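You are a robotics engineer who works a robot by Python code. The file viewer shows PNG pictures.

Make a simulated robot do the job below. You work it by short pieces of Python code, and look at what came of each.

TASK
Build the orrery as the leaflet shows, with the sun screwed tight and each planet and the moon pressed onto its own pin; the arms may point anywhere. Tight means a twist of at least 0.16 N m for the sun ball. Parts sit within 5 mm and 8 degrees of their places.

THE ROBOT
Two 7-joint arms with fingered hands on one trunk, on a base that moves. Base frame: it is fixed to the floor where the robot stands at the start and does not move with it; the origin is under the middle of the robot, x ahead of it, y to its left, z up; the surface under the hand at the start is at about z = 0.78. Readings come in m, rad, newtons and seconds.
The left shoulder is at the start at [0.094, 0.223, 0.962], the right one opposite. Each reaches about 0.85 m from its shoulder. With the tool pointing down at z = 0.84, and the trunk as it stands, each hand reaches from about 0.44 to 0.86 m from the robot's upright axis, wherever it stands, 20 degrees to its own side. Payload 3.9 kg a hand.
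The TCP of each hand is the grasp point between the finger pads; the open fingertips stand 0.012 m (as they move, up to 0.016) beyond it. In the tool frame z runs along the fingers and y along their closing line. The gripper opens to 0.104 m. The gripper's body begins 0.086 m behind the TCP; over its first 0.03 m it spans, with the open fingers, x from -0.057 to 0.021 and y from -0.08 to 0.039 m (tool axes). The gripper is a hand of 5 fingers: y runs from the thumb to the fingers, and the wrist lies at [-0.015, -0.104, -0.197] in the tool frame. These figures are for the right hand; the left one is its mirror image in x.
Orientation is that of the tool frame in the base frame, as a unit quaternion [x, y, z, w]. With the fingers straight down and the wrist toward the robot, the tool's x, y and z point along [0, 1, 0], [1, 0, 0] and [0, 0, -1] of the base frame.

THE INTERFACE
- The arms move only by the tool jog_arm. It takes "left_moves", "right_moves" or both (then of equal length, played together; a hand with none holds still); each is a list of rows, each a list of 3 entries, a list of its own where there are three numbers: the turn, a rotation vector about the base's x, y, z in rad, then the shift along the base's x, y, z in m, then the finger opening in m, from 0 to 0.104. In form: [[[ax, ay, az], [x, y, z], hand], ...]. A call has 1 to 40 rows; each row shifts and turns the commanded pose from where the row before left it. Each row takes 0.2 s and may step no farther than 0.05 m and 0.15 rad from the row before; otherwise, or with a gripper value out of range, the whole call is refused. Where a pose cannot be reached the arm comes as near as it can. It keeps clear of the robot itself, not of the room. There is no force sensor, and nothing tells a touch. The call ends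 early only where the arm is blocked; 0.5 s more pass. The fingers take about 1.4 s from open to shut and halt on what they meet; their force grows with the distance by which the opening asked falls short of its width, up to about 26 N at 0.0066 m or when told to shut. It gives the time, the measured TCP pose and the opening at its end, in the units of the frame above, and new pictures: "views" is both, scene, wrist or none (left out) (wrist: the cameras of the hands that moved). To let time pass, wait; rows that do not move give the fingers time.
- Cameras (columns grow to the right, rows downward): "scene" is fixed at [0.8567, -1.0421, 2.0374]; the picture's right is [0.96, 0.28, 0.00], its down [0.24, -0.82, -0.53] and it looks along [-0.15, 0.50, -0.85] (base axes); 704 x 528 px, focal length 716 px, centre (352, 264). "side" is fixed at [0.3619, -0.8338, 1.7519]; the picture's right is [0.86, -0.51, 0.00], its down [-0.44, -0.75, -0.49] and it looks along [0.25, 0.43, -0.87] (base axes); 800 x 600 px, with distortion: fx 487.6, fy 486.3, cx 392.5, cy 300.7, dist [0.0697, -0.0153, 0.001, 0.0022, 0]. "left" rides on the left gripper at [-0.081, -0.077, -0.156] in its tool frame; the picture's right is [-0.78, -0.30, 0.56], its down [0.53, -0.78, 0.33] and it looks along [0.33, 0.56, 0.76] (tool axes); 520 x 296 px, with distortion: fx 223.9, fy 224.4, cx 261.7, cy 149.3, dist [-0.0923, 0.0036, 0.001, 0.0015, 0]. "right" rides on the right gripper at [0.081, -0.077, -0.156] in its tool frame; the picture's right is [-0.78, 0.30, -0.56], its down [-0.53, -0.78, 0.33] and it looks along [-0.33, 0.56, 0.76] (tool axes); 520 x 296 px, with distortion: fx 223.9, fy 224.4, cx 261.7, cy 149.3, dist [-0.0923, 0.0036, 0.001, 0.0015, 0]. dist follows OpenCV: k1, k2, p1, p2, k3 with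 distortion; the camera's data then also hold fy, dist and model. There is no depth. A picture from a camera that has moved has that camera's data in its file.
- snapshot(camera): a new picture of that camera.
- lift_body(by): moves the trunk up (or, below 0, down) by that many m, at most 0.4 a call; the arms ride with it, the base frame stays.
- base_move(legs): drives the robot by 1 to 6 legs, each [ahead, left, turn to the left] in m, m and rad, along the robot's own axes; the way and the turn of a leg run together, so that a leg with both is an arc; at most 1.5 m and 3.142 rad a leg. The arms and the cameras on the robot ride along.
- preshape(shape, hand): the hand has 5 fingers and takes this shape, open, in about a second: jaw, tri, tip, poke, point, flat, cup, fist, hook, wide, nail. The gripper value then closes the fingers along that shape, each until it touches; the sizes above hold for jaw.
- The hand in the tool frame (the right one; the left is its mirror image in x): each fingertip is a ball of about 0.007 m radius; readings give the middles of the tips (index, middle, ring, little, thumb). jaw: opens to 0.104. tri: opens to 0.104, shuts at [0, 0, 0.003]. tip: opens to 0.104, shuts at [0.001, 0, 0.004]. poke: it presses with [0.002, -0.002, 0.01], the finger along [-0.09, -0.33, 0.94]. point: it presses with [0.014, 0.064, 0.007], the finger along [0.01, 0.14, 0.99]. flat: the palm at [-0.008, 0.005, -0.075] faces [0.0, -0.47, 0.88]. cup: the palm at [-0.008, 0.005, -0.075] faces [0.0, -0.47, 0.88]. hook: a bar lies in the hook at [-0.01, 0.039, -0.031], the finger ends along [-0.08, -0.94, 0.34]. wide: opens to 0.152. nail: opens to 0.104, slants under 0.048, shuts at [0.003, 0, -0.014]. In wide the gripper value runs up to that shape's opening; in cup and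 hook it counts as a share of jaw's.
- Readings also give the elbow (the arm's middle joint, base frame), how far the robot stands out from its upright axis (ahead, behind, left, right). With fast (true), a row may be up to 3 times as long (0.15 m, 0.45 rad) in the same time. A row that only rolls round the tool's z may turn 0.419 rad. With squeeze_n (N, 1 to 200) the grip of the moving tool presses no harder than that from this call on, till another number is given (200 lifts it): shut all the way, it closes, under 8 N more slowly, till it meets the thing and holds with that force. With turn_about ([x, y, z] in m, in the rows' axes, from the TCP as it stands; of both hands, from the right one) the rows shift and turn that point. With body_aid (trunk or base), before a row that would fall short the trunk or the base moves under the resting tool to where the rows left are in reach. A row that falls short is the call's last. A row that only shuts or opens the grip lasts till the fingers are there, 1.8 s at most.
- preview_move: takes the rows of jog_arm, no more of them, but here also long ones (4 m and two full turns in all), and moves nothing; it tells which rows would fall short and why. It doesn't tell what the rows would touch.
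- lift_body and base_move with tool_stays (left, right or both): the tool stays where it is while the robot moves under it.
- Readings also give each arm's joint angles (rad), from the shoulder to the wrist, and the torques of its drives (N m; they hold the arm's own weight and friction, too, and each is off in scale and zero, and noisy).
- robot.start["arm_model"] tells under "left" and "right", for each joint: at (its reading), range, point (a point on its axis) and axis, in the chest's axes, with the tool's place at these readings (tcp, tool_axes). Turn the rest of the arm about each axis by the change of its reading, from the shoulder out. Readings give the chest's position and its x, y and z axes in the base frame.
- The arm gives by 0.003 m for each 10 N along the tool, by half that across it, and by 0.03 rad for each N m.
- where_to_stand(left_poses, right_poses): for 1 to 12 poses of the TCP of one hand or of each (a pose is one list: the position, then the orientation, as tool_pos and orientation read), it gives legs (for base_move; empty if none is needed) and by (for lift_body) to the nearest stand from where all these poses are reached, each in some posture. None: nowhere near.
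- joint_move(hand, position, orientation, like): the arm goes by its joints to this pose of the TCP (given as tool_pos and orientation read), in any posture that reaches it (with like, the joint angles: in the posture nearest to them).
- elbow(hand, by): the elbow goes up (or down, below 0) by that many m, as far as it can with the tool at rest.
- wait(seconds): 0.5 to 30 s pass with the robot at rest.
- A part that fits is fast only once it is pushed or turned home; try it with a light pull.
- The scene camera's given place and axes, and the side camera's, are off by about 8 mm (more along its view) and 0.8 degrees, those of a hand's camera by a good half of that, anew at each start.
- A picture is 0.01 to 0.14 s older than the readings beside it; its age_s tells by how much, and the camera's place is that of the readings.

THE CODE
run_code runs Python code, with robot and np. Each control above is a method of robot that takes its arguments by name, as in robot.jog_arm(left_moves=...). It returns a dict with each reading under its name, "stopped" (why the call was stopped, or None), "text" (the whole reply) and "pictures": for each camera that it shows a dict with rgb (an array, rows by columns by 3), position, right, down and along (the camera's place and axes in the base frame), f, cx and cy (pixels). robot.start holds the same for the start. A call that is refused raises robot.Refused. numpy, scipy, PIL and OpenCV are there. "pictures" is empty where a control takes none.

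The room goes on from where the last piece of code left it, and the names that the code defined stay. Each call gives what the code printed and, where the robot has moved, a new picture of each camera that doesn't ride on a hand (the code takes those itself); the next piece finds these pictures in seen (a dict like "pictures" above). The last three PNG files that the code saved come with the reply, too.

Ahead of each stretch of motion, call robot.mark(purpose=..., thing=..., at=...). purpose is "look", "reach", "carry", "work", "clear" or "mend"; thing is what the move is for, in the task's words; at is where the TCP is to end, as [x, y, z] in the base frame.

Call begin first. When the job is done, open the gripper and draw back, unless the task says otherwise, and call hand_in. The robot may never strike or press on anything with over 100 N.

Request:
begin()

```text
The code runs in /workdir/runs/start0.
clock: 0.0
left_tool_pos: [0.5005, -0.0577, 1.0825]
left_orientation: [0.707, 0.707, 0.0, -0.001]
left_width: 0.1035
left_shape: jaw
left_fingertips: [[-0.0061, 0.0576, 0.0033], [0.0111, 0.0591, 0.0044], [0.0271, 0.0602, -0.0009], [0.0431, 0.0567, -0.0188], [-0.0007, -0.0585, 0.0026]]
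left_joint angles: [2.335, 0.028, -1.068, 1.379, 1.272, -2.011, 1.239]
left_joint torques: [12.34, 3.28, 4.99, -2.19, -0.64, 0.31, 0.12]
left_elbow: [0.3815, 0.2145, 1.1169]
right_tool_pos: [0.3511, -0.3814, 1.0559]
right_orientation: [0.706, 0.708, 0.0, -0.001]
right_width: 0.1037
right_shape: jaw
right_fingertips: [[0.006, 0.0582, 0.0035], [-0.011, 0.0592, 0.0041], [-0.0283, 0.0586, -0.0003], [-0.0426, 0.0571, -0.0198], [0.0009, -0.0599, 0.002]]
right_joint angles: [0.976, 2.154, 0.063, 2.016, 2.14, -1.407, 0.407]
right_joint torques: [1.24, 6.19, 7.16, -3.72, -0.42, 0.73, -0.09]
right_elbow: [-0.0061, -0.4966, 1.1159]
trunk travel left (down, up): [-0.1, 0.291]
robot x, y, heading: [-0.0003, 0.0017, 0.001]
stands out: [0.577, 0.446, 0.286, 0.576]
chest position: [0.0571, -0.0034, 0.9714]
chest axes: [[0.9549, 0.0006, -0.2969], [0.0, 1.0, 0.002], [0.2969, -0.0019, 0.9549]]
at 0 s; pictures: scene, side
```

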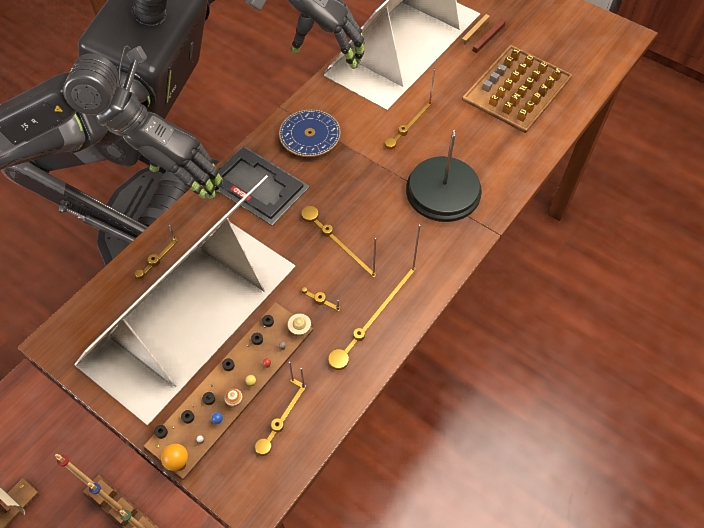

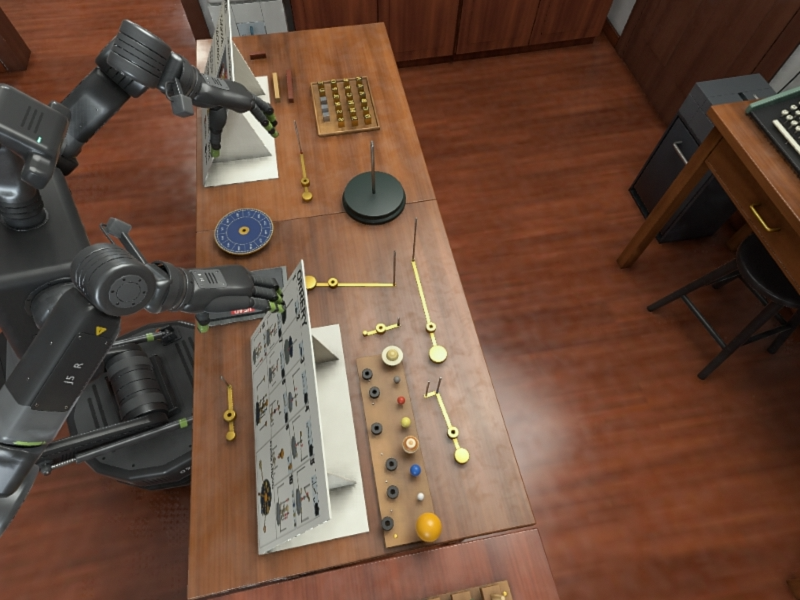

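```python
from PIL import Image
import cv2, json
print(robot.start.keys())
print(robot.start['arm_model'])
P={}
for c in ['scene','side','left','right']:
    r=robot.snapshot(camera=c)
    P[c]=r['pictures'][c]
    print(c,{k:v for k,v in P[c].items() if k!='rgb'})
def save(a,name,s=1):
    im=Image.fromarray(a)
    if s!=1: im=im.resize((int(im.width*s),int(im.height*s)),Image.LANCZOS)
    im.save(name)
save(P['left']['rgb'],'l.png',2.5);save(P['right']['rgb'],'r.png',2.5)
save(P['side']['rgb'][240:570,220:480],'s.png',4)
```

```text
dict_keys(['stopped', 'text', 'clock', 'left_tool_pos', 'left_orientation', 'left_width', 'left_shape', 'left_fingertips', 'left_joint angles', 'left_joint torques', 'left_elbow', 'right_tool_pos', 'right_orientation', 'right_width', 'right_shape', 'right_fingertips', 'right_joint angles', 'right_joint torques', 'right_elbow', 'trunk travel left (down, up)', 'robot x, y, heading', 'stands out', 'chest position', 'chest axes', 'pictures', 'arm_model'])
{'left': {'at': [2.33577, 0.02723, -1.06779, 1.37881, 1.27217, -2.01132, 1.23883], 'range': [[-1.15192, 2.96706], [-0.40143, 2.56563], [-2.56563, 2.56563], [0.03491, 2.51327], [-2.86234, 2.86234], [-2.00713, 2.00713], [-3.00197, 3.00197]], 'point': [[0.0385, 0.1555, 0.0], [0.0385, 0.225, -0.0001], [0.1093, 0.2278, 0.068], [0.2681, 0.2167, 0.2343], [0.2666, 0.138, 0.294], [0.2307, -0.0375, 0.395], [0.2753, -0.0376, 0.3629]], 'axis': [[-0.0006, -1.0, 0.0019], [-0.6936, 0.0018, 0.7204], [-0.7201, -0.0281, -0.6933], [0.6168, -0.4834, -0.6212], [0.1745, 0.8535, -0.491], [-0.552, -0.3281, -0.7666], [-0.8119, 0.0021, 0.5838]], 'slides': [False, False, False, False, False, False, False], 'tcp': [0.389, -0.0531, 0.2377], 'tool_axes': [[0.0003, 1.0, -0.0032], [0.9548, 0.0006, 0.2971], [0.2971, -0.0031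, -0.9548]]}, 'right': {'at': [0.97494, 2.15443, 0.06248, 2.01498, 2.13925, -1.40586, 0.40579], 'range': [[-1.15192, 2.96706], [-0.40143, 2.56563], [-2.56563, 2.56563], [0.03491, 2.51327], [-2.86234, 2.86234], [-2.00713, 2.00713], [-3.00197, 3.00197]], 'point': [[0.0383, -0.1516, 0.0006], [0.0383, -0.2211, 0.0007], [-0.0067, -0.303, 0.0312], [-0.1012, -0.4935, 0.1195], [-0.0409, -0.4704, 0.1943], [0.0953, -0.3901, 0.3258], [0.1399, -0.3903, 0.2938]], 'axis': [[-0.0006, -1.0, 0.0019], [-0.56, -0.0013, -0.8285], [-0.4571, -0.8336, 0.3103], [-0.7246, 0.5513, 0.4136], [0.6622, 0.3905, 0.6395], [0.2291, -0.9181, 0.3234], [0.8125, -0.0026, -0.583]], 'slides': [False, False, False, False, False, False, False], 'tcp': [0.2537, -0.3757, 0.1686], 'tool_axes': [[0.0012, 1.0, -0.0029], [0.9546, -0.0002, 0.298], [0.298, -0.0031, -0.9546]]}}
scene {'position': array([ 0.8567, -1.0421,  2.0374]), 'right': array([0.9608, 0.2772, 0.    ]), 'down': array([ 0.2359, -0.8177, -0.5251]), 'along': array([-0.1456,  0.5045, -0.8511]), 'f': 716.3, 'cx': 352.0, 'cy': 264.0, 'age_s': 0.07}
side {'position': array([ 0.3619, -0.8338,  1.7519]), 'right': array([ 0.8621, -0.5067,  0.    ]), 'down': array([-0.4404, -0.7494, -0.4945]), 'along': array([ 0.2505,  0.4263, -0.8692]), 'f': 487.6, 'cx': 392.5, 'cy': 300.7, 'fy': 486.3, 'dist': array([ 0.0697, -0.0153,  0.001 ,  0.0022,  0.    ]), 'model': 'radial', 'age_s': 0.103}
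left {'position': array([ 0.4215, -0.1384,  1.2371]), 'right': array([-0.2961, -0.7752, -0.5581]), 'down': array([-0.777 ,  0.5353, -0.3314]), 'along': array([ 0.5556,  0.3354, -0.7607]), 'f': 223.9, 'cx': 261.7, 'cy': 149.3, 'fy': 224.4, 'dist': array([-0.0923,  0.0036,  0.001 ,  0.0015,  0.    ]), 'model': 'radial', 'age_s': 0.04}
right {'position': array([ 0.2717, -0.2986,  1.2098]), 'right': array([ 0.297 , -0.7756,  0.5569]), 'down': array([-0.777 , -0.5353, -0.3313]), 'along': array([ 0.555 , -0.3343, -0.7616]), 'f': 223.9, 'cx': 261.7, 'cy': 149.3, 'fy': 224.4, 'dist': array([-0.0923,  0.0036,  0.001 ,  0.0015,  0.    ]), 'model': 'radial', 'age_s': 0.045}
at 0 s; pictures: l.png, r.png, s.png
```

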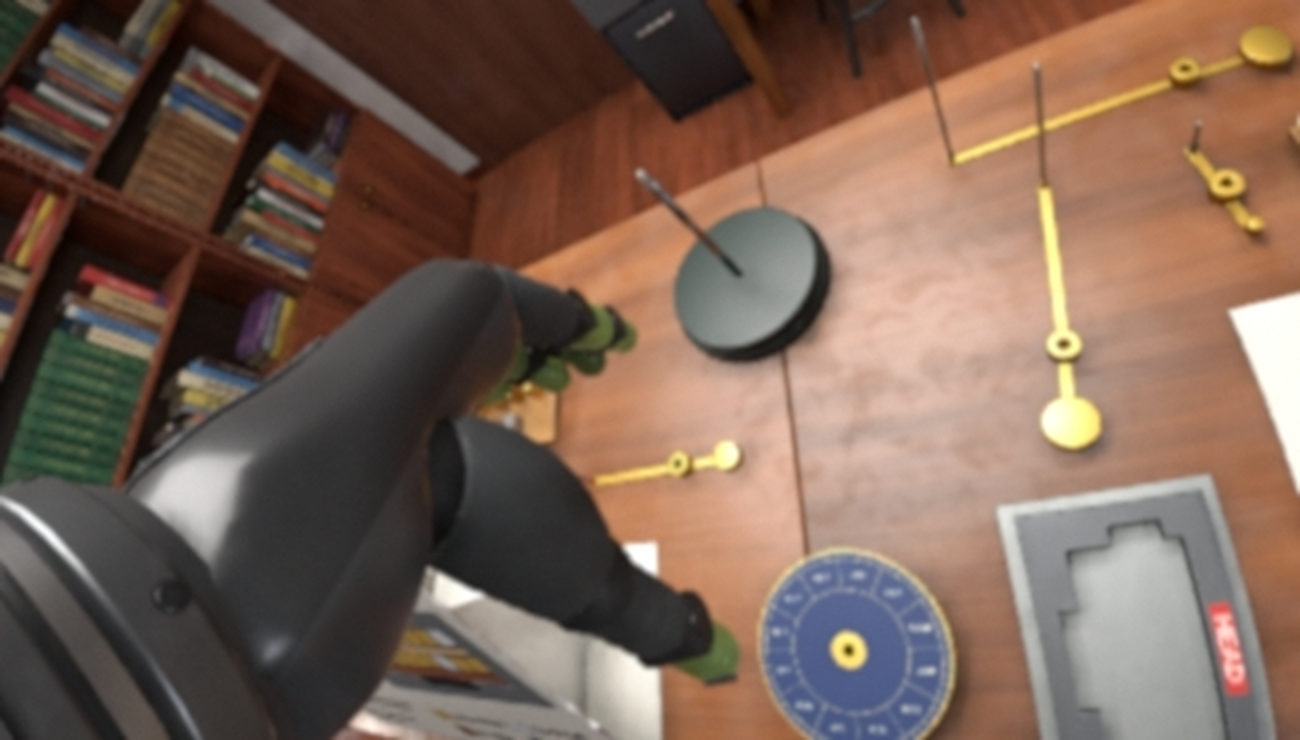

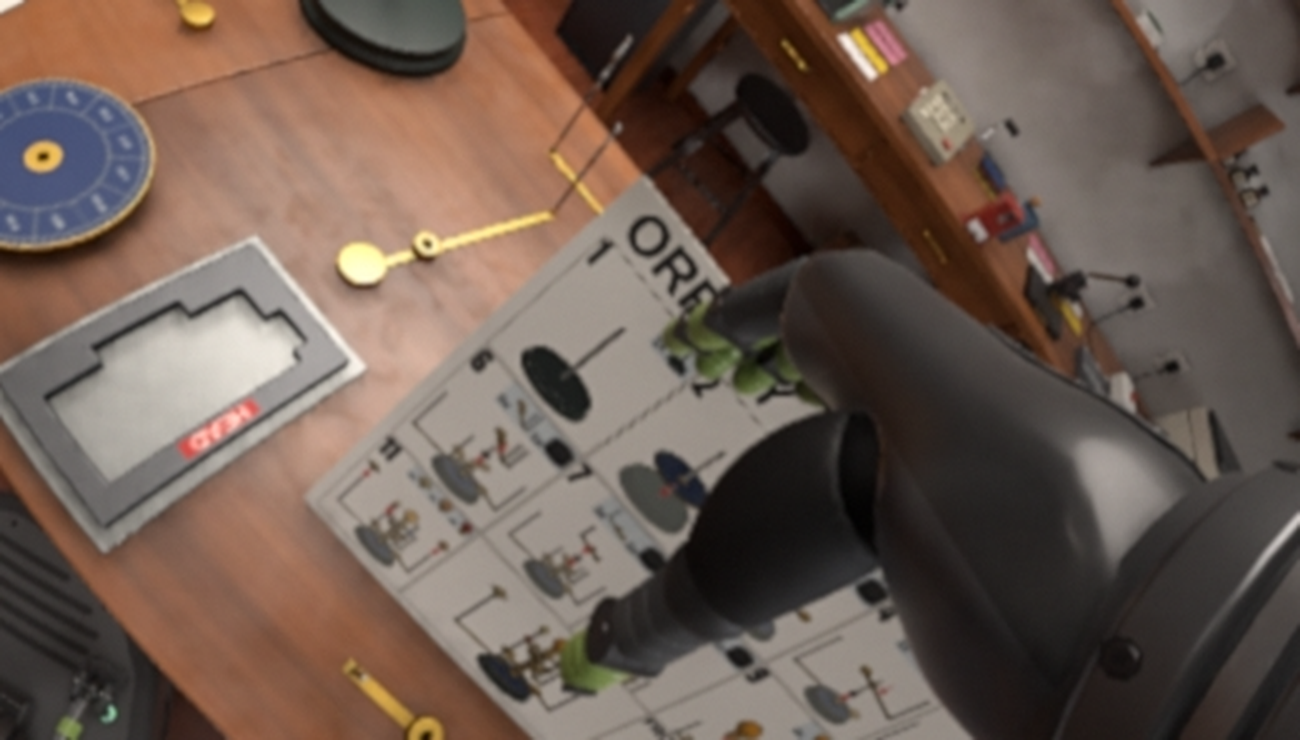

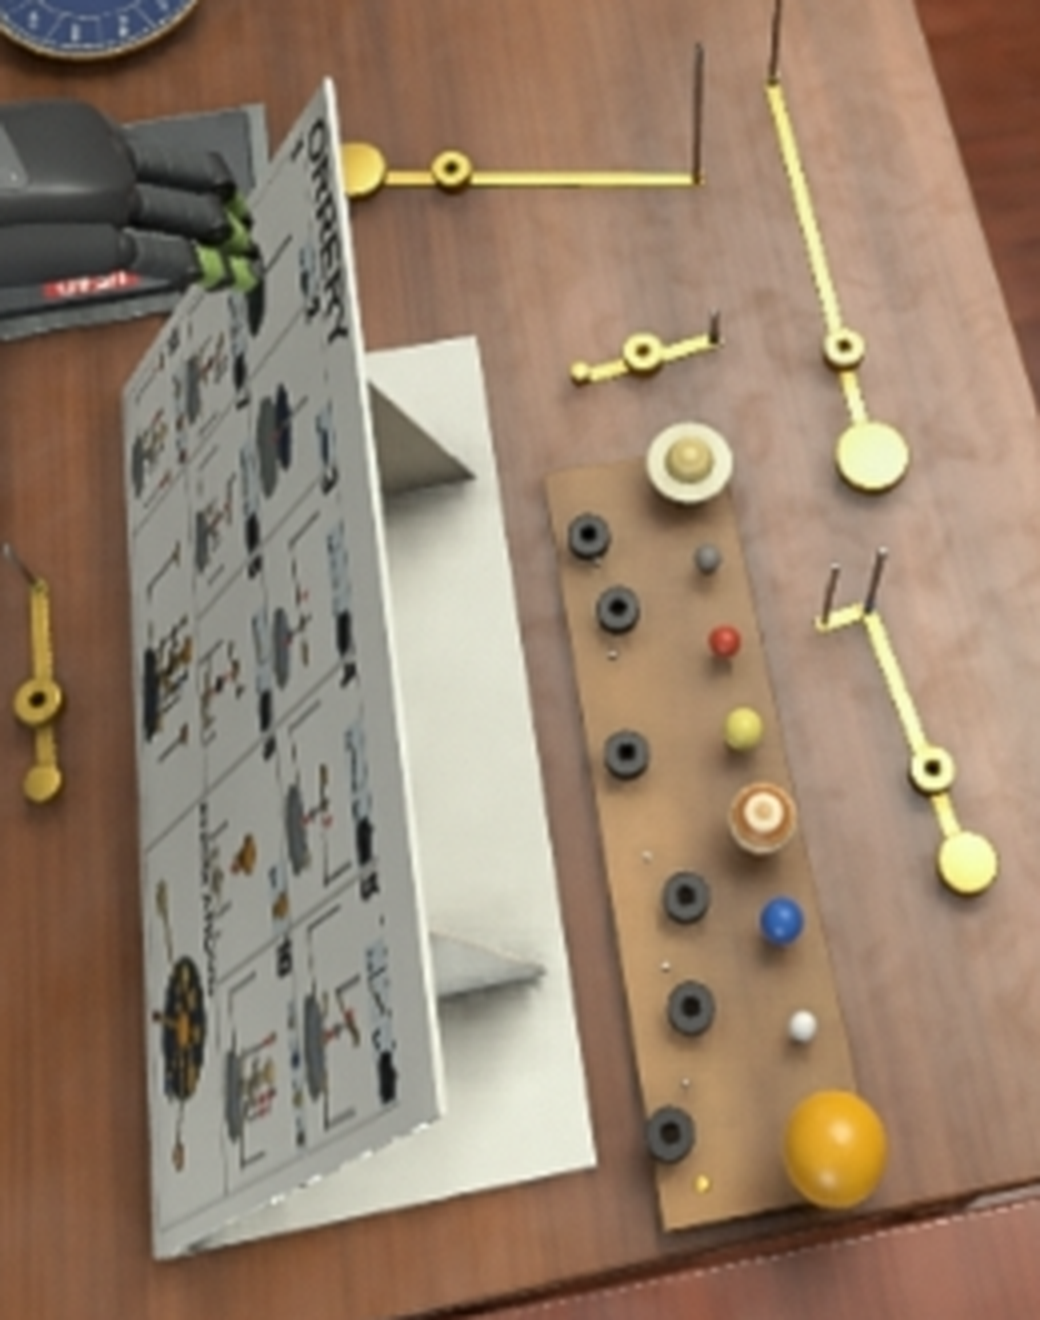

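```python
from scipy.spatial.transform import Rotation as Rot
np.set_printoptions(precision=4,suppress=True,linewidth=150)
def KD(c):
    K=np.array([[c['f'],0,c['cx']],[0,c.get('fy',c['f']),c['cy']],[0,0,1.]])
    D=np.array(c.get('dist',np.zeros(5)),float)
    return K,D
def RM(c):
    R=np.array([c['right'],c['down'],c['along']],float)
    u,s,vt=np.linalg.svd(R); return u@vt
def proj(c,X):
    X=np.atleast_2d(np.array(X,float)); K,D=KD(c)
    Xc=(X-c['position'])@RM(c).T
    x=Xc[:,0]/Xc[:,2];y=Xc[:,1]/Xc[:,2];r2=x*x+y*y
    k=1+D[0]*r2+D[1]*r2*r2+D[4]*r2**3
    xd=x*k+2*D[2]*x*y+D[3]*(r2+2*x*x); yd=y*k+D[2]*(r2+2*y*y)+2*D[3]*x*y
    return np.stack([K[0,0]*xd+K[0,2],K[1,1]*yd+K[1,2]],1)
def ray(c,uv):
    K,D=KD(c)
    p=cv2.undistortPointsIter(np.array(uv,float).reshape(-1,1,2),K,D,None,None,(3,100,1e-10)).reshape(-1,2)
    d=np.c_[p,np.ones(len(p))]@RM(c)
    d/=np.linalg.norm(d,axis=1)[:,None]
    return d[0] if np.ndim(uv)==1 else d
def bp(c,uv,z):
    d=ray(c,uv); t=(z-c['position'][2])/d[...,2]
    return c['position']+d*np.asarray(t)[...,None]
def tri(obs):
    A=np.zeros((3,3));b=np.zeros(3)
    for c,uv in obs:
        d=ray(c,uv);M=np.eye(3)-np.outer(d,d);A+=M;b+=M@c['position']
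    X=np.linalg.solve(A,b)
    return X,[np.round(proj(c,X)[0]-uv,1) for c,uv in obs]
def crop(c,x0,y0,x1,y1,s,name,grid=10):
    from PIL import ImageDraw
    a=c['rgb'] if isinstance(c,dict) else c
    im=Image.fromarray(a[y0:y1,x0:x1]).resize(((x1-x0)*s,(y1-y0)*s),Image.BICUBIC)
    d=ImageDraw.Draw(im)
    if grid:
        for x in range((x0+grid-1)//grid*grid,x1,grid):
            X=(x-x0+.5)*s; d.line([X,0,X,6],fill=(0,255,255)); d.text((X+2,6),str(x),fill=(0,255,255))
        for y in range((y0+grid-1)//grid*grid,y1,grid):
            Y=(y-y0+.5)*s; d.line([0,Y,6,Y],fill=(0,255,255)); d.text((8,Y-4),str(y),fill=(0,255,255))
    if name: im.save(name)
    return im
S0=P['scene'];D0=P['side']
crop(S0,130,280,380,490,5,'a.png')
crop(S0,270,60,500,300,5,'b.png')
crop(D0,200,110,460,370,4,'c.png')
```

```text
at 0 s; pictures: a.png, b.png, c.png
```

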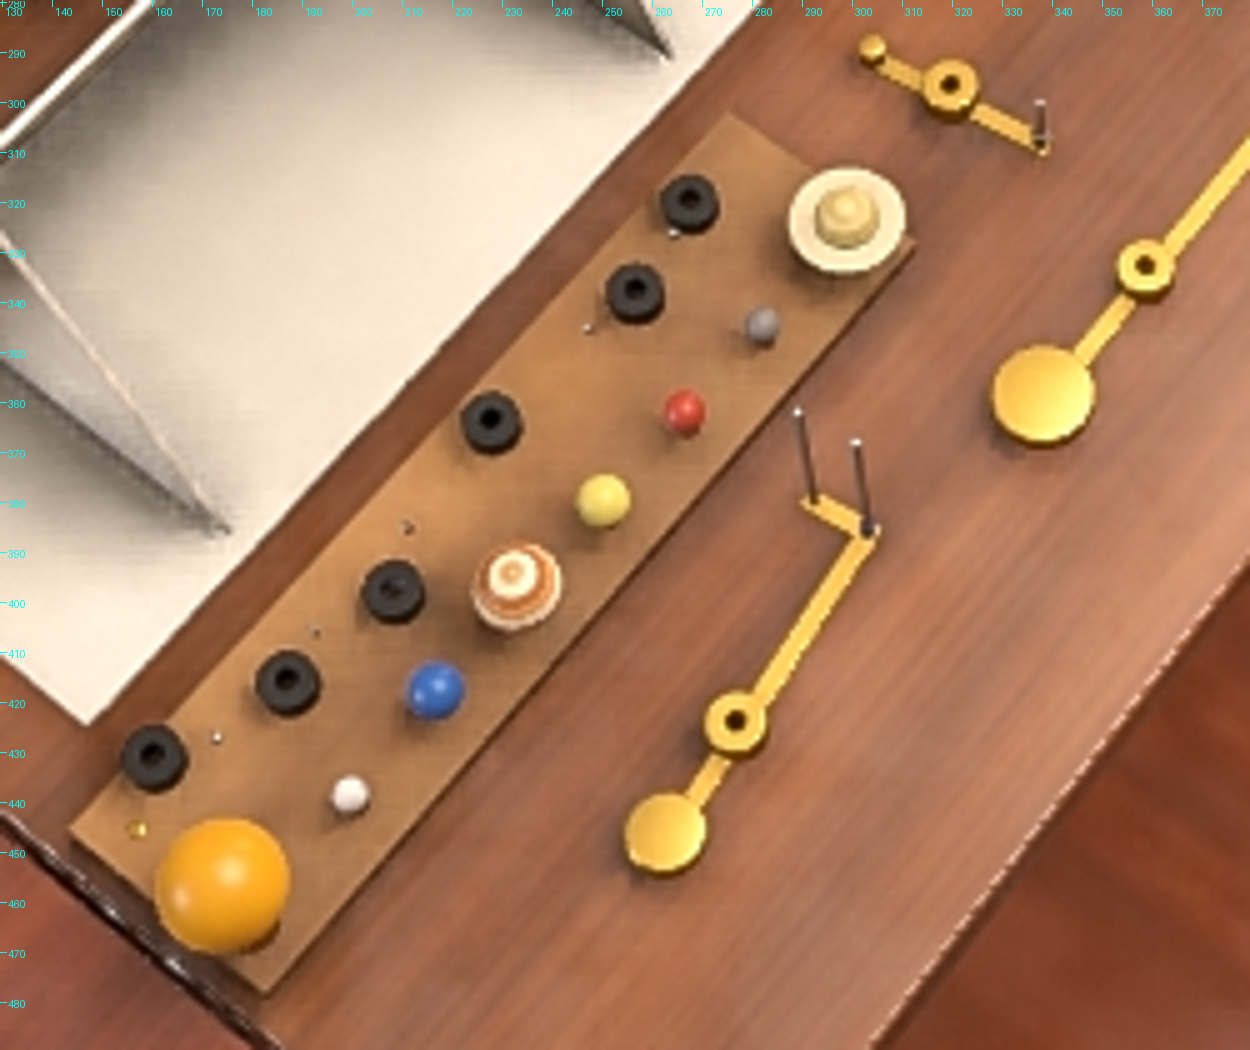

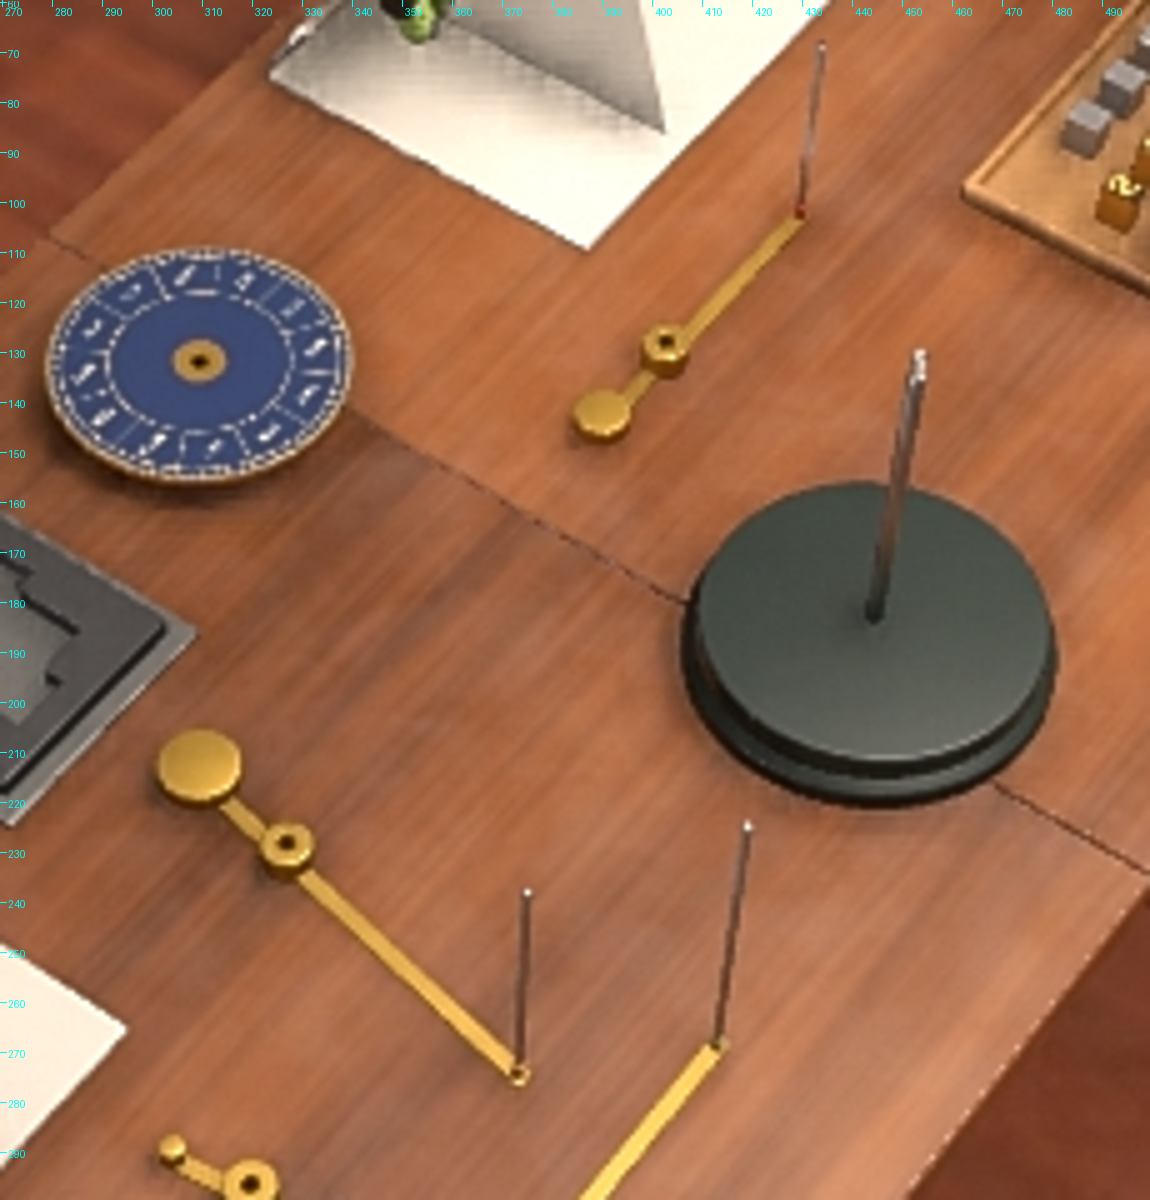

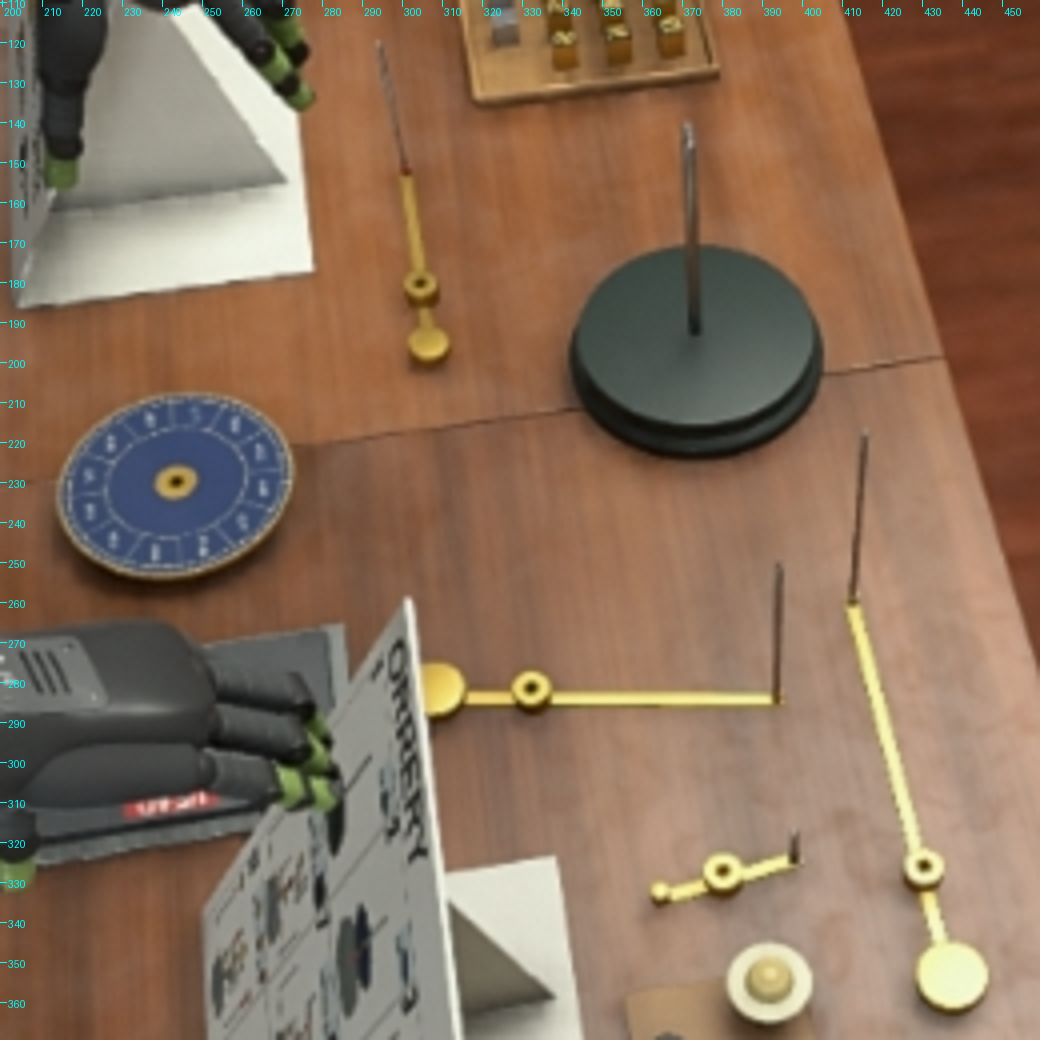

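```python
def cv(x0,y0,s,d): return {k:np.array([x0+v[0]/s-.5,y0+v[1]/s-.5]) for k,v in d.items()}
oS={};oD={}
oS.update(cv(130,280,5,dict(hMe=(950,84),tMe=(1040,103),hSa=(1145,265),hEa=(735,720),tEa=(856,443),tMo=(798,411),
 s1=(689,198),s2=(635,288),s3=(491,417),s4=(393,587),s5=(287,678),s6=(153,752),
 bSa=(847,217),bMe=(762,325),bMa=(684,412),bVe=(604,500),bJu=(517,586),bEa=(435,690),bMo=(350,794),bSu=(223,885))))
oS.update(cv(270,60,5,dict(dial=(199,361),hMa=(666,342),tMa=(822,46),fMa=(801,212),ptop=(919,353),pbot=(874,617),hJu=(287,843),tJu=(528,892),fJu=(519,1074),tSa=(748,826),fSa=(718,1046))))
oD.update(cv(200,110,4,dict(dial=(176,481),hMa=(420,283),tMa=(380,43),fMa=(405,172),ptop=(688,125),pbot=(695,332),hJu=(531,688),tJu=(779,564),fJu=(777,700),tSa=(865,433),fSa=(854,602),hSa=(924,866),hMe=(722,871),tMe=(795,832))))
oD.update(cv(220,240,4,dict(s1=(589,533),s2=(618,607),s3=(626,752),s4=(686,896),s5=(690,1007),s6=(670,1133),bSa=(689,461),bMe=(707,558),bMa=(724,641),bVe=(742,729),bJu=(762,818),bEa=(781,920),bMo=(802,1026),bSu=(835,1148),hEa=(932,767),tEa=(882,551),tMo=(835,567),hVe=(38,698),tVe=(7,548))))
oS['hVe']=np.array([153.,259.]); oS['tVe']=np.array([170.,224.])
oL=cv(0,0,2.5,dict(dial=(848,650),hMa=(679,463),ptop=(640,174),pbot=(740,272),hJu=(1063,343),tJu=(1037,65),fJu=(1044,188),tSa=(915,19),fSa=(953,160),hSa=(1184,68),hMe=(1226,182),tMe=(1198,124)))
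oR=cv(0,0,2.5,dict(dial=(43,156),hJu=(426,243),tJu=(618,127),fJu=(553,214),fSa=(553,152),hVe=(425,735)))
for k in oS:
    obs=[(P[c],o[k]) for c,o in [('scene',oS),('side',oD),('left',oL),('right',oR)] if k in o]
    X,e=tri(obs); print(k,X,e)
crop(S0,60,160,320,430,4,'a.png')
```

```text
hMe [ 0.5943 -0.4031  0.7957] [array([-5.4,  1.9]), array([ 4.4, -4.9]), array([0.2, 3.4])]
tMe [ 0.6348 -0.4117  0.8159] [array([-5.3,  1.8]), array([ 4.1, -4.7]), array([-0.1,  3.1])]
hSa [ 0.6911 -0.4568  0.7956] [array([-4.8,  1.5]), array([ 4.2, -4.7]), array([0.7, 3.1])]
hEa [ 0.5994 -0.6642  0.7651] [array([-2.3,  3.5]), array([-1. , -3.8])]
tEa [ 0.6215 -0.5746  0.833 ] [array([-2. ,  3.6]), array([-1. , -3.6])]
tMo [ 0.5972 -0.5691  0.8328] [array([-2.2,  3.9]), array([-1.1, -3.9])]
s1 [ 0.511  -0.4659  0.7621] [array([-1.9,  3.6]), array([-1. , -3.6])]
s2 [ 0.5041 -0.5102  0.7639] [array([-2.1,  3.8]), array([-1. , -3.9])]
s3 [ 0.4704 -0.5791  0.7677] [array([-2.6,  4. ]), array([-1. , -4.5])]
s4 [ 0.4612 -0.6551  0.7727] [array([-3.1,  4.2]), array([-0.9, -5. ])]
s5 [ 0.4377 -0.6993  0.7754] [array([-3.3,  4.1]), array([-0.9, -5.3])]
s6 [ 0.4033 -0.7402  0.7807] [array([-3.8,  4.3]), array([-0.8, -6. ])]
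bSa [ 0.5765 -0.4609  0.7719] [array([-1.8,  3.6]), array([-1. , -3.5])]
bMe [ 0.5578 -0.5118  0.7659] [array([-1.9,  3.6]), array([-1. , -3.6])]
bMa [ 0.5417 -0.5564  0.7698] [array([-2.1,  3.6]), array([-1. , -3.8])]
bVe [ 0.5256 -0.6008  0.7743] [array([-2.5,  3.9]), array([-1. , -4.2])]
bJu [ 0.5096 -0.6457  0.7866] [array([-2.7,  3.9]), array([-1. , -4.4])]
bEa [ 0.4936 -0.6895  0.7814] [array([-2.9,  3.9]), array([-0.9, -4.7])]
bMo [ 0.4778 -0.7336  0.7795] [array([-3.2,  3.9]), array([-0.9, -5. ])]
bSu [ 0.4598 -0.7853  0.8196] [array([-3.6,  4.1]), array([-0.9, -5.6])]
dial [0.4395 0.0025 0.7872] [array([-5.6,  3.9]), array([ 5., -3.]), array([-2.9,  4.2]), array([-0.3, -1.3])]
hMa [0.6431 0.0784 0.7854] [array([-5.2,  2.8]), array([ 5.2, -3.5]), array([-1.8,  3.4])]
tMa [0.6863 0.2523 0.826 ] [array([-0.1,  1.4]), array([-0.6, -1.1])]
fMa [0.6855 0.2584 0.7076] [array([-0.2,  1.9]), array([-0.8, -1.5])]
ptop [ 0.7711 -0.0655  0.9736] [array([-5.6,  1.8]), array([ 4.9, -4.2]), array([-0.6,  3.4])]
pbot [ 0.7704 -0.0685  0.8095] [array([-5.8,  1.7]), array([ 5.4, -4.2]), array([-0.5,  3.2])]
hJu [ 0.5581 -0.243   0.7914] [array([-6. ,  2.8]), array([ 4.3, -4. ]), array([-0.8,  4.7]), array([ 0.8, -1.6])]
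tJu [ 0.6806 -0.3163  0.914 ] [array([-6.1,  2.1]), array([ 4.2, -3.6]), array([-1.,  5.]), array([ 0.9, -1.8])]
fJu [ 0.6805 -0.317   0.7803] [array([-5.8,  2.2]), array([ 4.2, -3.8]), array([-0.2,  3.5]), array([ 0.2, -1.2])]
tSa [ 0.7553 -0.2817  0.9418] [array([-6.1,  1.4]), array([ 4.8, -4.5]), array([-0.6,  3.6])]
fSa [ 0.7554 -0.2816  0.7806] [array([-5.7,  2.2]), array([ 4.1, -3.4]), array([-0.5,  3.8]), array([ 0.7, -1.5])]
hVe [ 0.2373 -0.4157  0.7925] [array([-7. ,  2.7]), array([ 3.5, -5.2]), array([-2.2, -1.8])]
tVe [ 0.2423 -0.3224  0.7831] [array([-2.2,  4.7]), array([-1.5, -5. ])]
at 0 s; pictures: a.png
```

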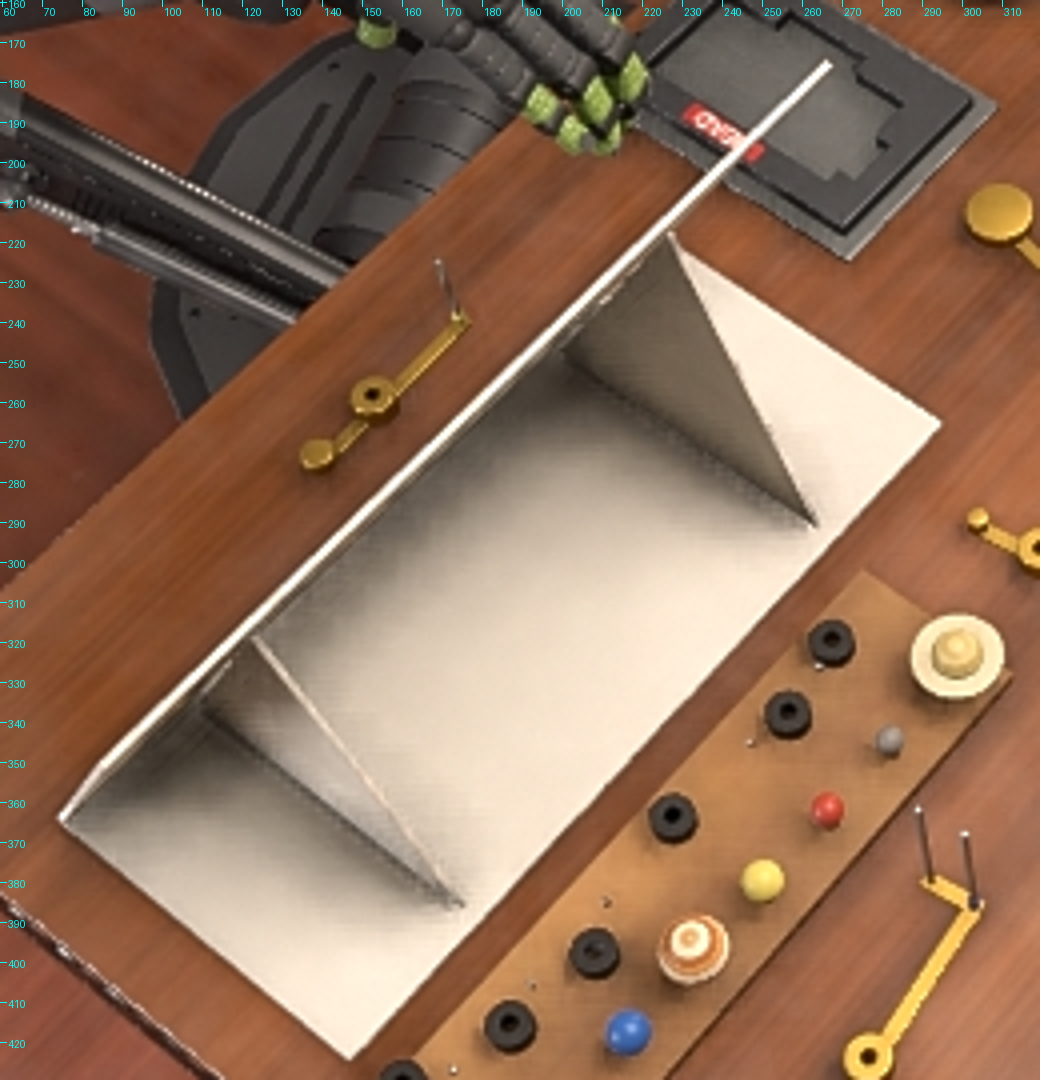

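```python
from scipy.optimize import least_squares
oS['tVe']=np.array([168.8,224.3]); oS['hVe']=np.array([152.3,258.0])
CORR={k:np.zeros(6) for k in ['scene','side','left','right']}
def corr(c,name,x=None):
    x=CORR[name] if x is None else x
    R=RM(c); c2=dict(c)
    c2['position']=np.array(c['position'])+x[:3]@R
    R2=Rot.from_rotvec(x[3:]).as_matrix().T@R
    c2['right'],c2['down'],c2['along']=R2
    return c2
OBS=[] # (camname, camdict, ptname, uv, sigma)
for cn,o in [('scene',oS),('side',oD),('left',oL),('right',oR)]:
    for k,v in o.items(): OBS.append((cn,P[cn],k,v,0.4 if cn in('scene','side') else 0.5))
PTS={}
def BA(extra=None,verbose=True):
    names=sorted({o[2] for o in OBS})
    for k in names:
        if k not in PTS:
            ob=[(corr(o[1],o[0]),o[3]) for o in OBS if o[2]==k]
            PTS[k]=tri(ob)[0] if len(ob)>1 else bp(ob[0][0],ob[0][1],0.79)
    cn=list(CORR)
    x0=np.concatenate([CORR[c] for c in cn]+[PTS[k] for k in names])
    groups={}
    for o in OBS: groups.setdefault((o[0],id(o[1])),[]).append(o)
    def f(x):
        C={c:x[6*i:6*i+6] for i,c in enumerate(cn)}
        Q={k:x[6*len(cn)+3*i:6*len(cn)+3*i+3] for i,k in enumerate(names)}
        r=[]
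        for (c,_),g in groups.items():
            cc=corr(g[0][1],c,C[c])
            r.append(((proj(cc,[Q[o[2]] for o in g])-np.array([o[3] for o in g]))/np.array([o[4] for o in g])[:,None]).ravel())
        for c in cn:
            s=np.array([.006,.006,.01,.01,.01,.01]) if c in('scene','side') else np.array([.003,.003,.005,.0055,.0055,.0055])
            r.append(C[c]/s)
        if extra: r.append(np.array(extra(Q),float))
        return np.concatenate(r)
    s=least_squares(f,x0,x_scale=0.01,loss='soft_l1',f_scale=2.0)
    for i,c in enumerate(cn): CORR[c]=s.x[6*i:6*i+6]
    for i,k in enumerate(names): PTS[k]=s.x[6*len(cn)+3*i:6*len(cn)+3*i+3]
    if verbose:
        print('cost',s.cost,len(s.fun))
        for c in cn: print(c,CORR[c])
        for k in names: print(k,PTS[k],[tuple(np.round(proj(corr(o[1],o[0]),PTS[k])[0]-o[3],1)) for o in OBS if o[2]==k] if verbose>1 else '')
def ex(Q):
    r=[]
    for a,b in [('ptop','pbot'),('tJu','fJu'),('tSa','fSa'),('tMa','fMa')]: r+=list((Q[a]-Q[b])[:2]/0.0005)
    hs=[Q[k][2] for k in ['hMe','hSa','hEa','hMa','hJu','hVe']]; r+=list((hs-np.mean(hs))/0.0005)
    hs=[Q['s%d'%i][2] for i in range(1,7)]; r+=list((hs-np.mean(hs))/0.0005)
    hs=[Q[k][2] for k in ['fJu','fSa','fMa']]; r+=list((hs-np.mean(hs))/0.0005)
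    r.append((np.mean(hs)-0.784)/0.005)
    return r
np.set_printoptions(legacy='1.25')
BA(ex,2)
```

```text
cost 16.610409305514928 216
scene [-0.0031  0.0006 -0.0001 -0.0043 -0.0065 -0.0119]
side [ 0.002  -0.0039  0.0013  0.003   0.0079  0.0004]
left [ 0.0002  0.0022 -0.0003 -0.0058  0.0022  0.0044]
right [ 0.0021 -0.001   0.001   0.0025  0.0024  0.0037]
bEa [ 0.4986 -0.7     0.8065] [(0.1, -0.1), (0.0, 0.1)]
bJu [ 0.5142 -0.6577  0.8143] [(0.0, -0.0), (0.0, 0.1)]
bMa [ 0.5452 -0.5725  0.8035] [(0.1, -0.1), (0.0, 0.1)]
bMe [ 0.5607 -0.5301  0.8023] [(0.0, -0.1), (0.0, 0.1)]
bMo [ 0.4832 -0.7426  0.8018] [(0.0, -0.1), (0.0, 0.1)]
bSa [ 0.5784 -0.4819  0.8108] [(-0.0, 0.1), (-0.0, -0.1)]
bSu [ 0.4654 -0.7928  0.8375] [(-0.0, 0.0), (-0.0, -0.0)]
bVe [ 0.5297 -0.6147  0.8051] [(-0.0, 0.0), (-0.0, -0.1)]
dial [ 0.4387 -0.0074  0.7977] [(0.1, -0.1), (-0.0, 0.0), (0.1, -0.2), (-0.1, 0.0)]
fJu [ 0.6803 -0.3197  0.7818] [(-0.2, -0.2), (0.0, -0.2), (-0.0, -0.6), (-0.4, 0.1)]
fMa [0.678  0.1772 0.782 ] [(-0.0, 0.2), (0.1, -0.1)]
fSa [ 0.7547 -0.2843  0.7821] [(-0.2, 0.2), (-0.2, 0.2), (-0.3, 0.0), (-0.0, -0.1)]
hEa [ 0.602  -0.6752  0.7931] [(0.1, -0.1), (0.0, 0.2)]
hJu [ 0.5579 -0.2462  0.793 ] [(-0.0, -0.1), (0.0, -0.2), (0.0, 0.2), (0.4, 0.2)]
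hMa [0.6391 0.0692 0.7931] [(-0.1, 0.1), (0.1, 0.0), (-0.3, 0.1)]
hMe [ 0.5941 -0.406   0.7931] [(-0.0, -0.1), (0.2, -0.1), (0.2, 0.1)]
hSa [ 0.6912 -0.4595  0.7931] [(0.2, -0.1), (0.1, -0.1), (0.5, 0.1)]
hVe [ 0.2398 -0.4208  0.7933] [(0.3, 0.1), (-0.2, 0.3), (-0.1, -0.2)]
pbot [ 0.7677 -0.0708  0.8095] [(-0.1, -0.1), (0.2, -0.2), (0.0, 1.0)]
ptop [ 0.7676 -0.0706  0.9759] [(0.2, 0.1), (-0.2, 0.1), (0.3, -0.5)]
s1 [ 0.5152 -0.4868  0.8003] [(0.2, -0.0), (-0.1, 0.2)]
s2 [ 0.5087 -0.5289  0.8002] [(0.0, -0.0), (-0.0, 0.0)]
s3 [ 0.4761 -0.5944  0.8002] [(-0.1, 0.1), (0.0, -0.1)]
s4 [ 0.4671 -0.667   0.8002] [(-0.1, 0.1), (0.0, -0.2)]
s5 [ 0.444  -0.7097  0.8002] [(-0.1, -0.0), (0.1, -0.1)]
s6 [ 0.4099 -0.749   0.8002] [(-0.1, 0.2), (-0.1, -0.2)]
tEa [ 0.6225 -0.5891  0.8637] [(0.0, -0.0), (0.0, 0.1)]
tJu [ 0.6803 -0.3195  0.9152] [(-0.1, -0.1), (0.1, 0.4), (-0.3, 0.1), (0.5, -0.1)]
tMa [0.6781 0.1771 0.8882] [(0.2, -0.2), (-0.3, 0.3)]
tMe [ 0.6346 -0.4145  0.8134] [(-0.0, 0.0), (-0.1, 0.0), (-0.1, -0.1)]
tMo [ 0.5987 -0.584   0.8637] [(-0.1, 0.2), (-0.1, -0.2)]
tSa [ 0.7545 -0.2844  0.941 ] [(-0.0, 0.0), (0.3, -0.1), (-0.1, 0.1)]
tVe [ 0.2608 -0.3626  0.8421] [(-0.1, 0.2), (-0.1, -0.2)]
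at 0 s; pictures: none, as the robot has not moved
```

```python
S=corr(S0,'scene');D=corr(D0,'side');Rc=corr(P['right'],'right');Lc=corr(P['left'],'left')
TL=tri([(S,(266.3,175.3)),(D,(301.5,259.2)),(Rc,(645/2.5,179/2.5))]);print(TL)
TR=tri([(S,(84,351)),(D,(329.8,519))]);print(TR)
BL=tri([(D,(250.3,338)),(Rc,(307/2.5,497/2.5))]);print(BL)
BR=tri([(S,(74.3,364)),(D,(258.5,553.5))]);print(BR)
TL,TR,BL,BR=TL[0],TR[0],BL[0],BR[0]
for n,uv in dict(sb1=(294,265),sb2=(146.5,423.5),tray1=(275,302),tray2=(312,328),tray3=(182.5,478),tray4=(143.5,445),tabA=(19,348),tabB=(279,108),tabC=(500,236),tabD=(655,34),tabE=(283,520),ch1=(308,186),ch2=(271,224),ch3=(245,147),L2a=(323,75),L2b=(386,109),L2c=(478,12),cwJu=(299,212),cwSa=(338,358),cwEa=(262.5,445.5),cwMa=(390,142),cwMe=(304,289),cwVe=(138,272)).items(): print(n,bp(S,uv,0.78 if not n.startswith('cw') else 0.79))
def rect(c,W=1400):
    u=TR-TL;v=BL-TL;H=int(W*np.linalg.norm(v)/np.linalg.norm(u))
    a,b=np.meshgrid(np.linspace(-.02,1.02,W),np.linspace(-.02,1.02,H))
    X=TL+a[...,None]*u+b[...,None]*v
    uv=proj(c,X.reshape(-1,3)).reshape(H,W,2).astype(np.float32)
    return cv2.remap(c['rgb'],uv[...,0],uv[...,1],cv2.INTER_CUBIC)
save(rect(D),'a.png');save(rect(Rc),'b.png')
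```

```text
(array([ 0.4818, -0.3335,  1.0466]), [array([-0.2,  0. ]), array([0.2, 0.2]), array([-0.2, -0.5])])
(array([ 0.3361, -0.7283,  1.0455]), [array([ 0., -0.]), array([0., 0.])])
(array([ 0.3397, -0.2835,  0.7887]), [array([ 0.1, -0.1]), array([-0. ,  0.2])])
(array([ 0.1956, -0.6748,  0.7853]), [array([ 0.1, -0.1]), array([0. , 0.1])])
sb1 [ 0.5184 -0.345   0.78  ]
sb2 [ 0.374 -0.74   0.78 ]
tray1 [ 0.5108 -0.4376  0.78  ]
tray2 [ 0.5996 -0.4707  0.78  ]
tray3 [ 0.4763 -0.8111  0.78  ]
tray4 [ 0.386  -0.7776  0.78  ]
tabA [ 0.0753 -0.6745  0.78  ]
tabB [0.3402 0.0566 0.78  ]
tabC [ 0.9102 -0.1513  0.78  ]
tabD [1.1737 0.5777 0.78  ]
tabE [ 0.6673 -0.8266  0.78  ]
ch1 [ 0.4806 -0.1435  0.78  ]
ch2 [ 0.4378 -0.2627  0.78  ]
ch3 [ 0.307  -0.0794  0.78  ]
L2a [0.4061 0.191  0.78  ]
L2b [0.5839 0.1274 0.78  ]
L2c [0.7231 0.5285 0.78  ]
cwJu [ 0.4875 -0.2223  0.79  ]
cwSa [ 0.6686 -0.5208  0.79  ]
cwEa [ 0.5913 -0.7195  0.79  ]
cwMa [0.6219 0.0229 0.79  ]
cwMe [ 0.5588 -0.3978  0.79  ]
cwVe [ 0.2242 -0.4581  0.79  ]
at 0 s; pictures: a.png, b.png
```

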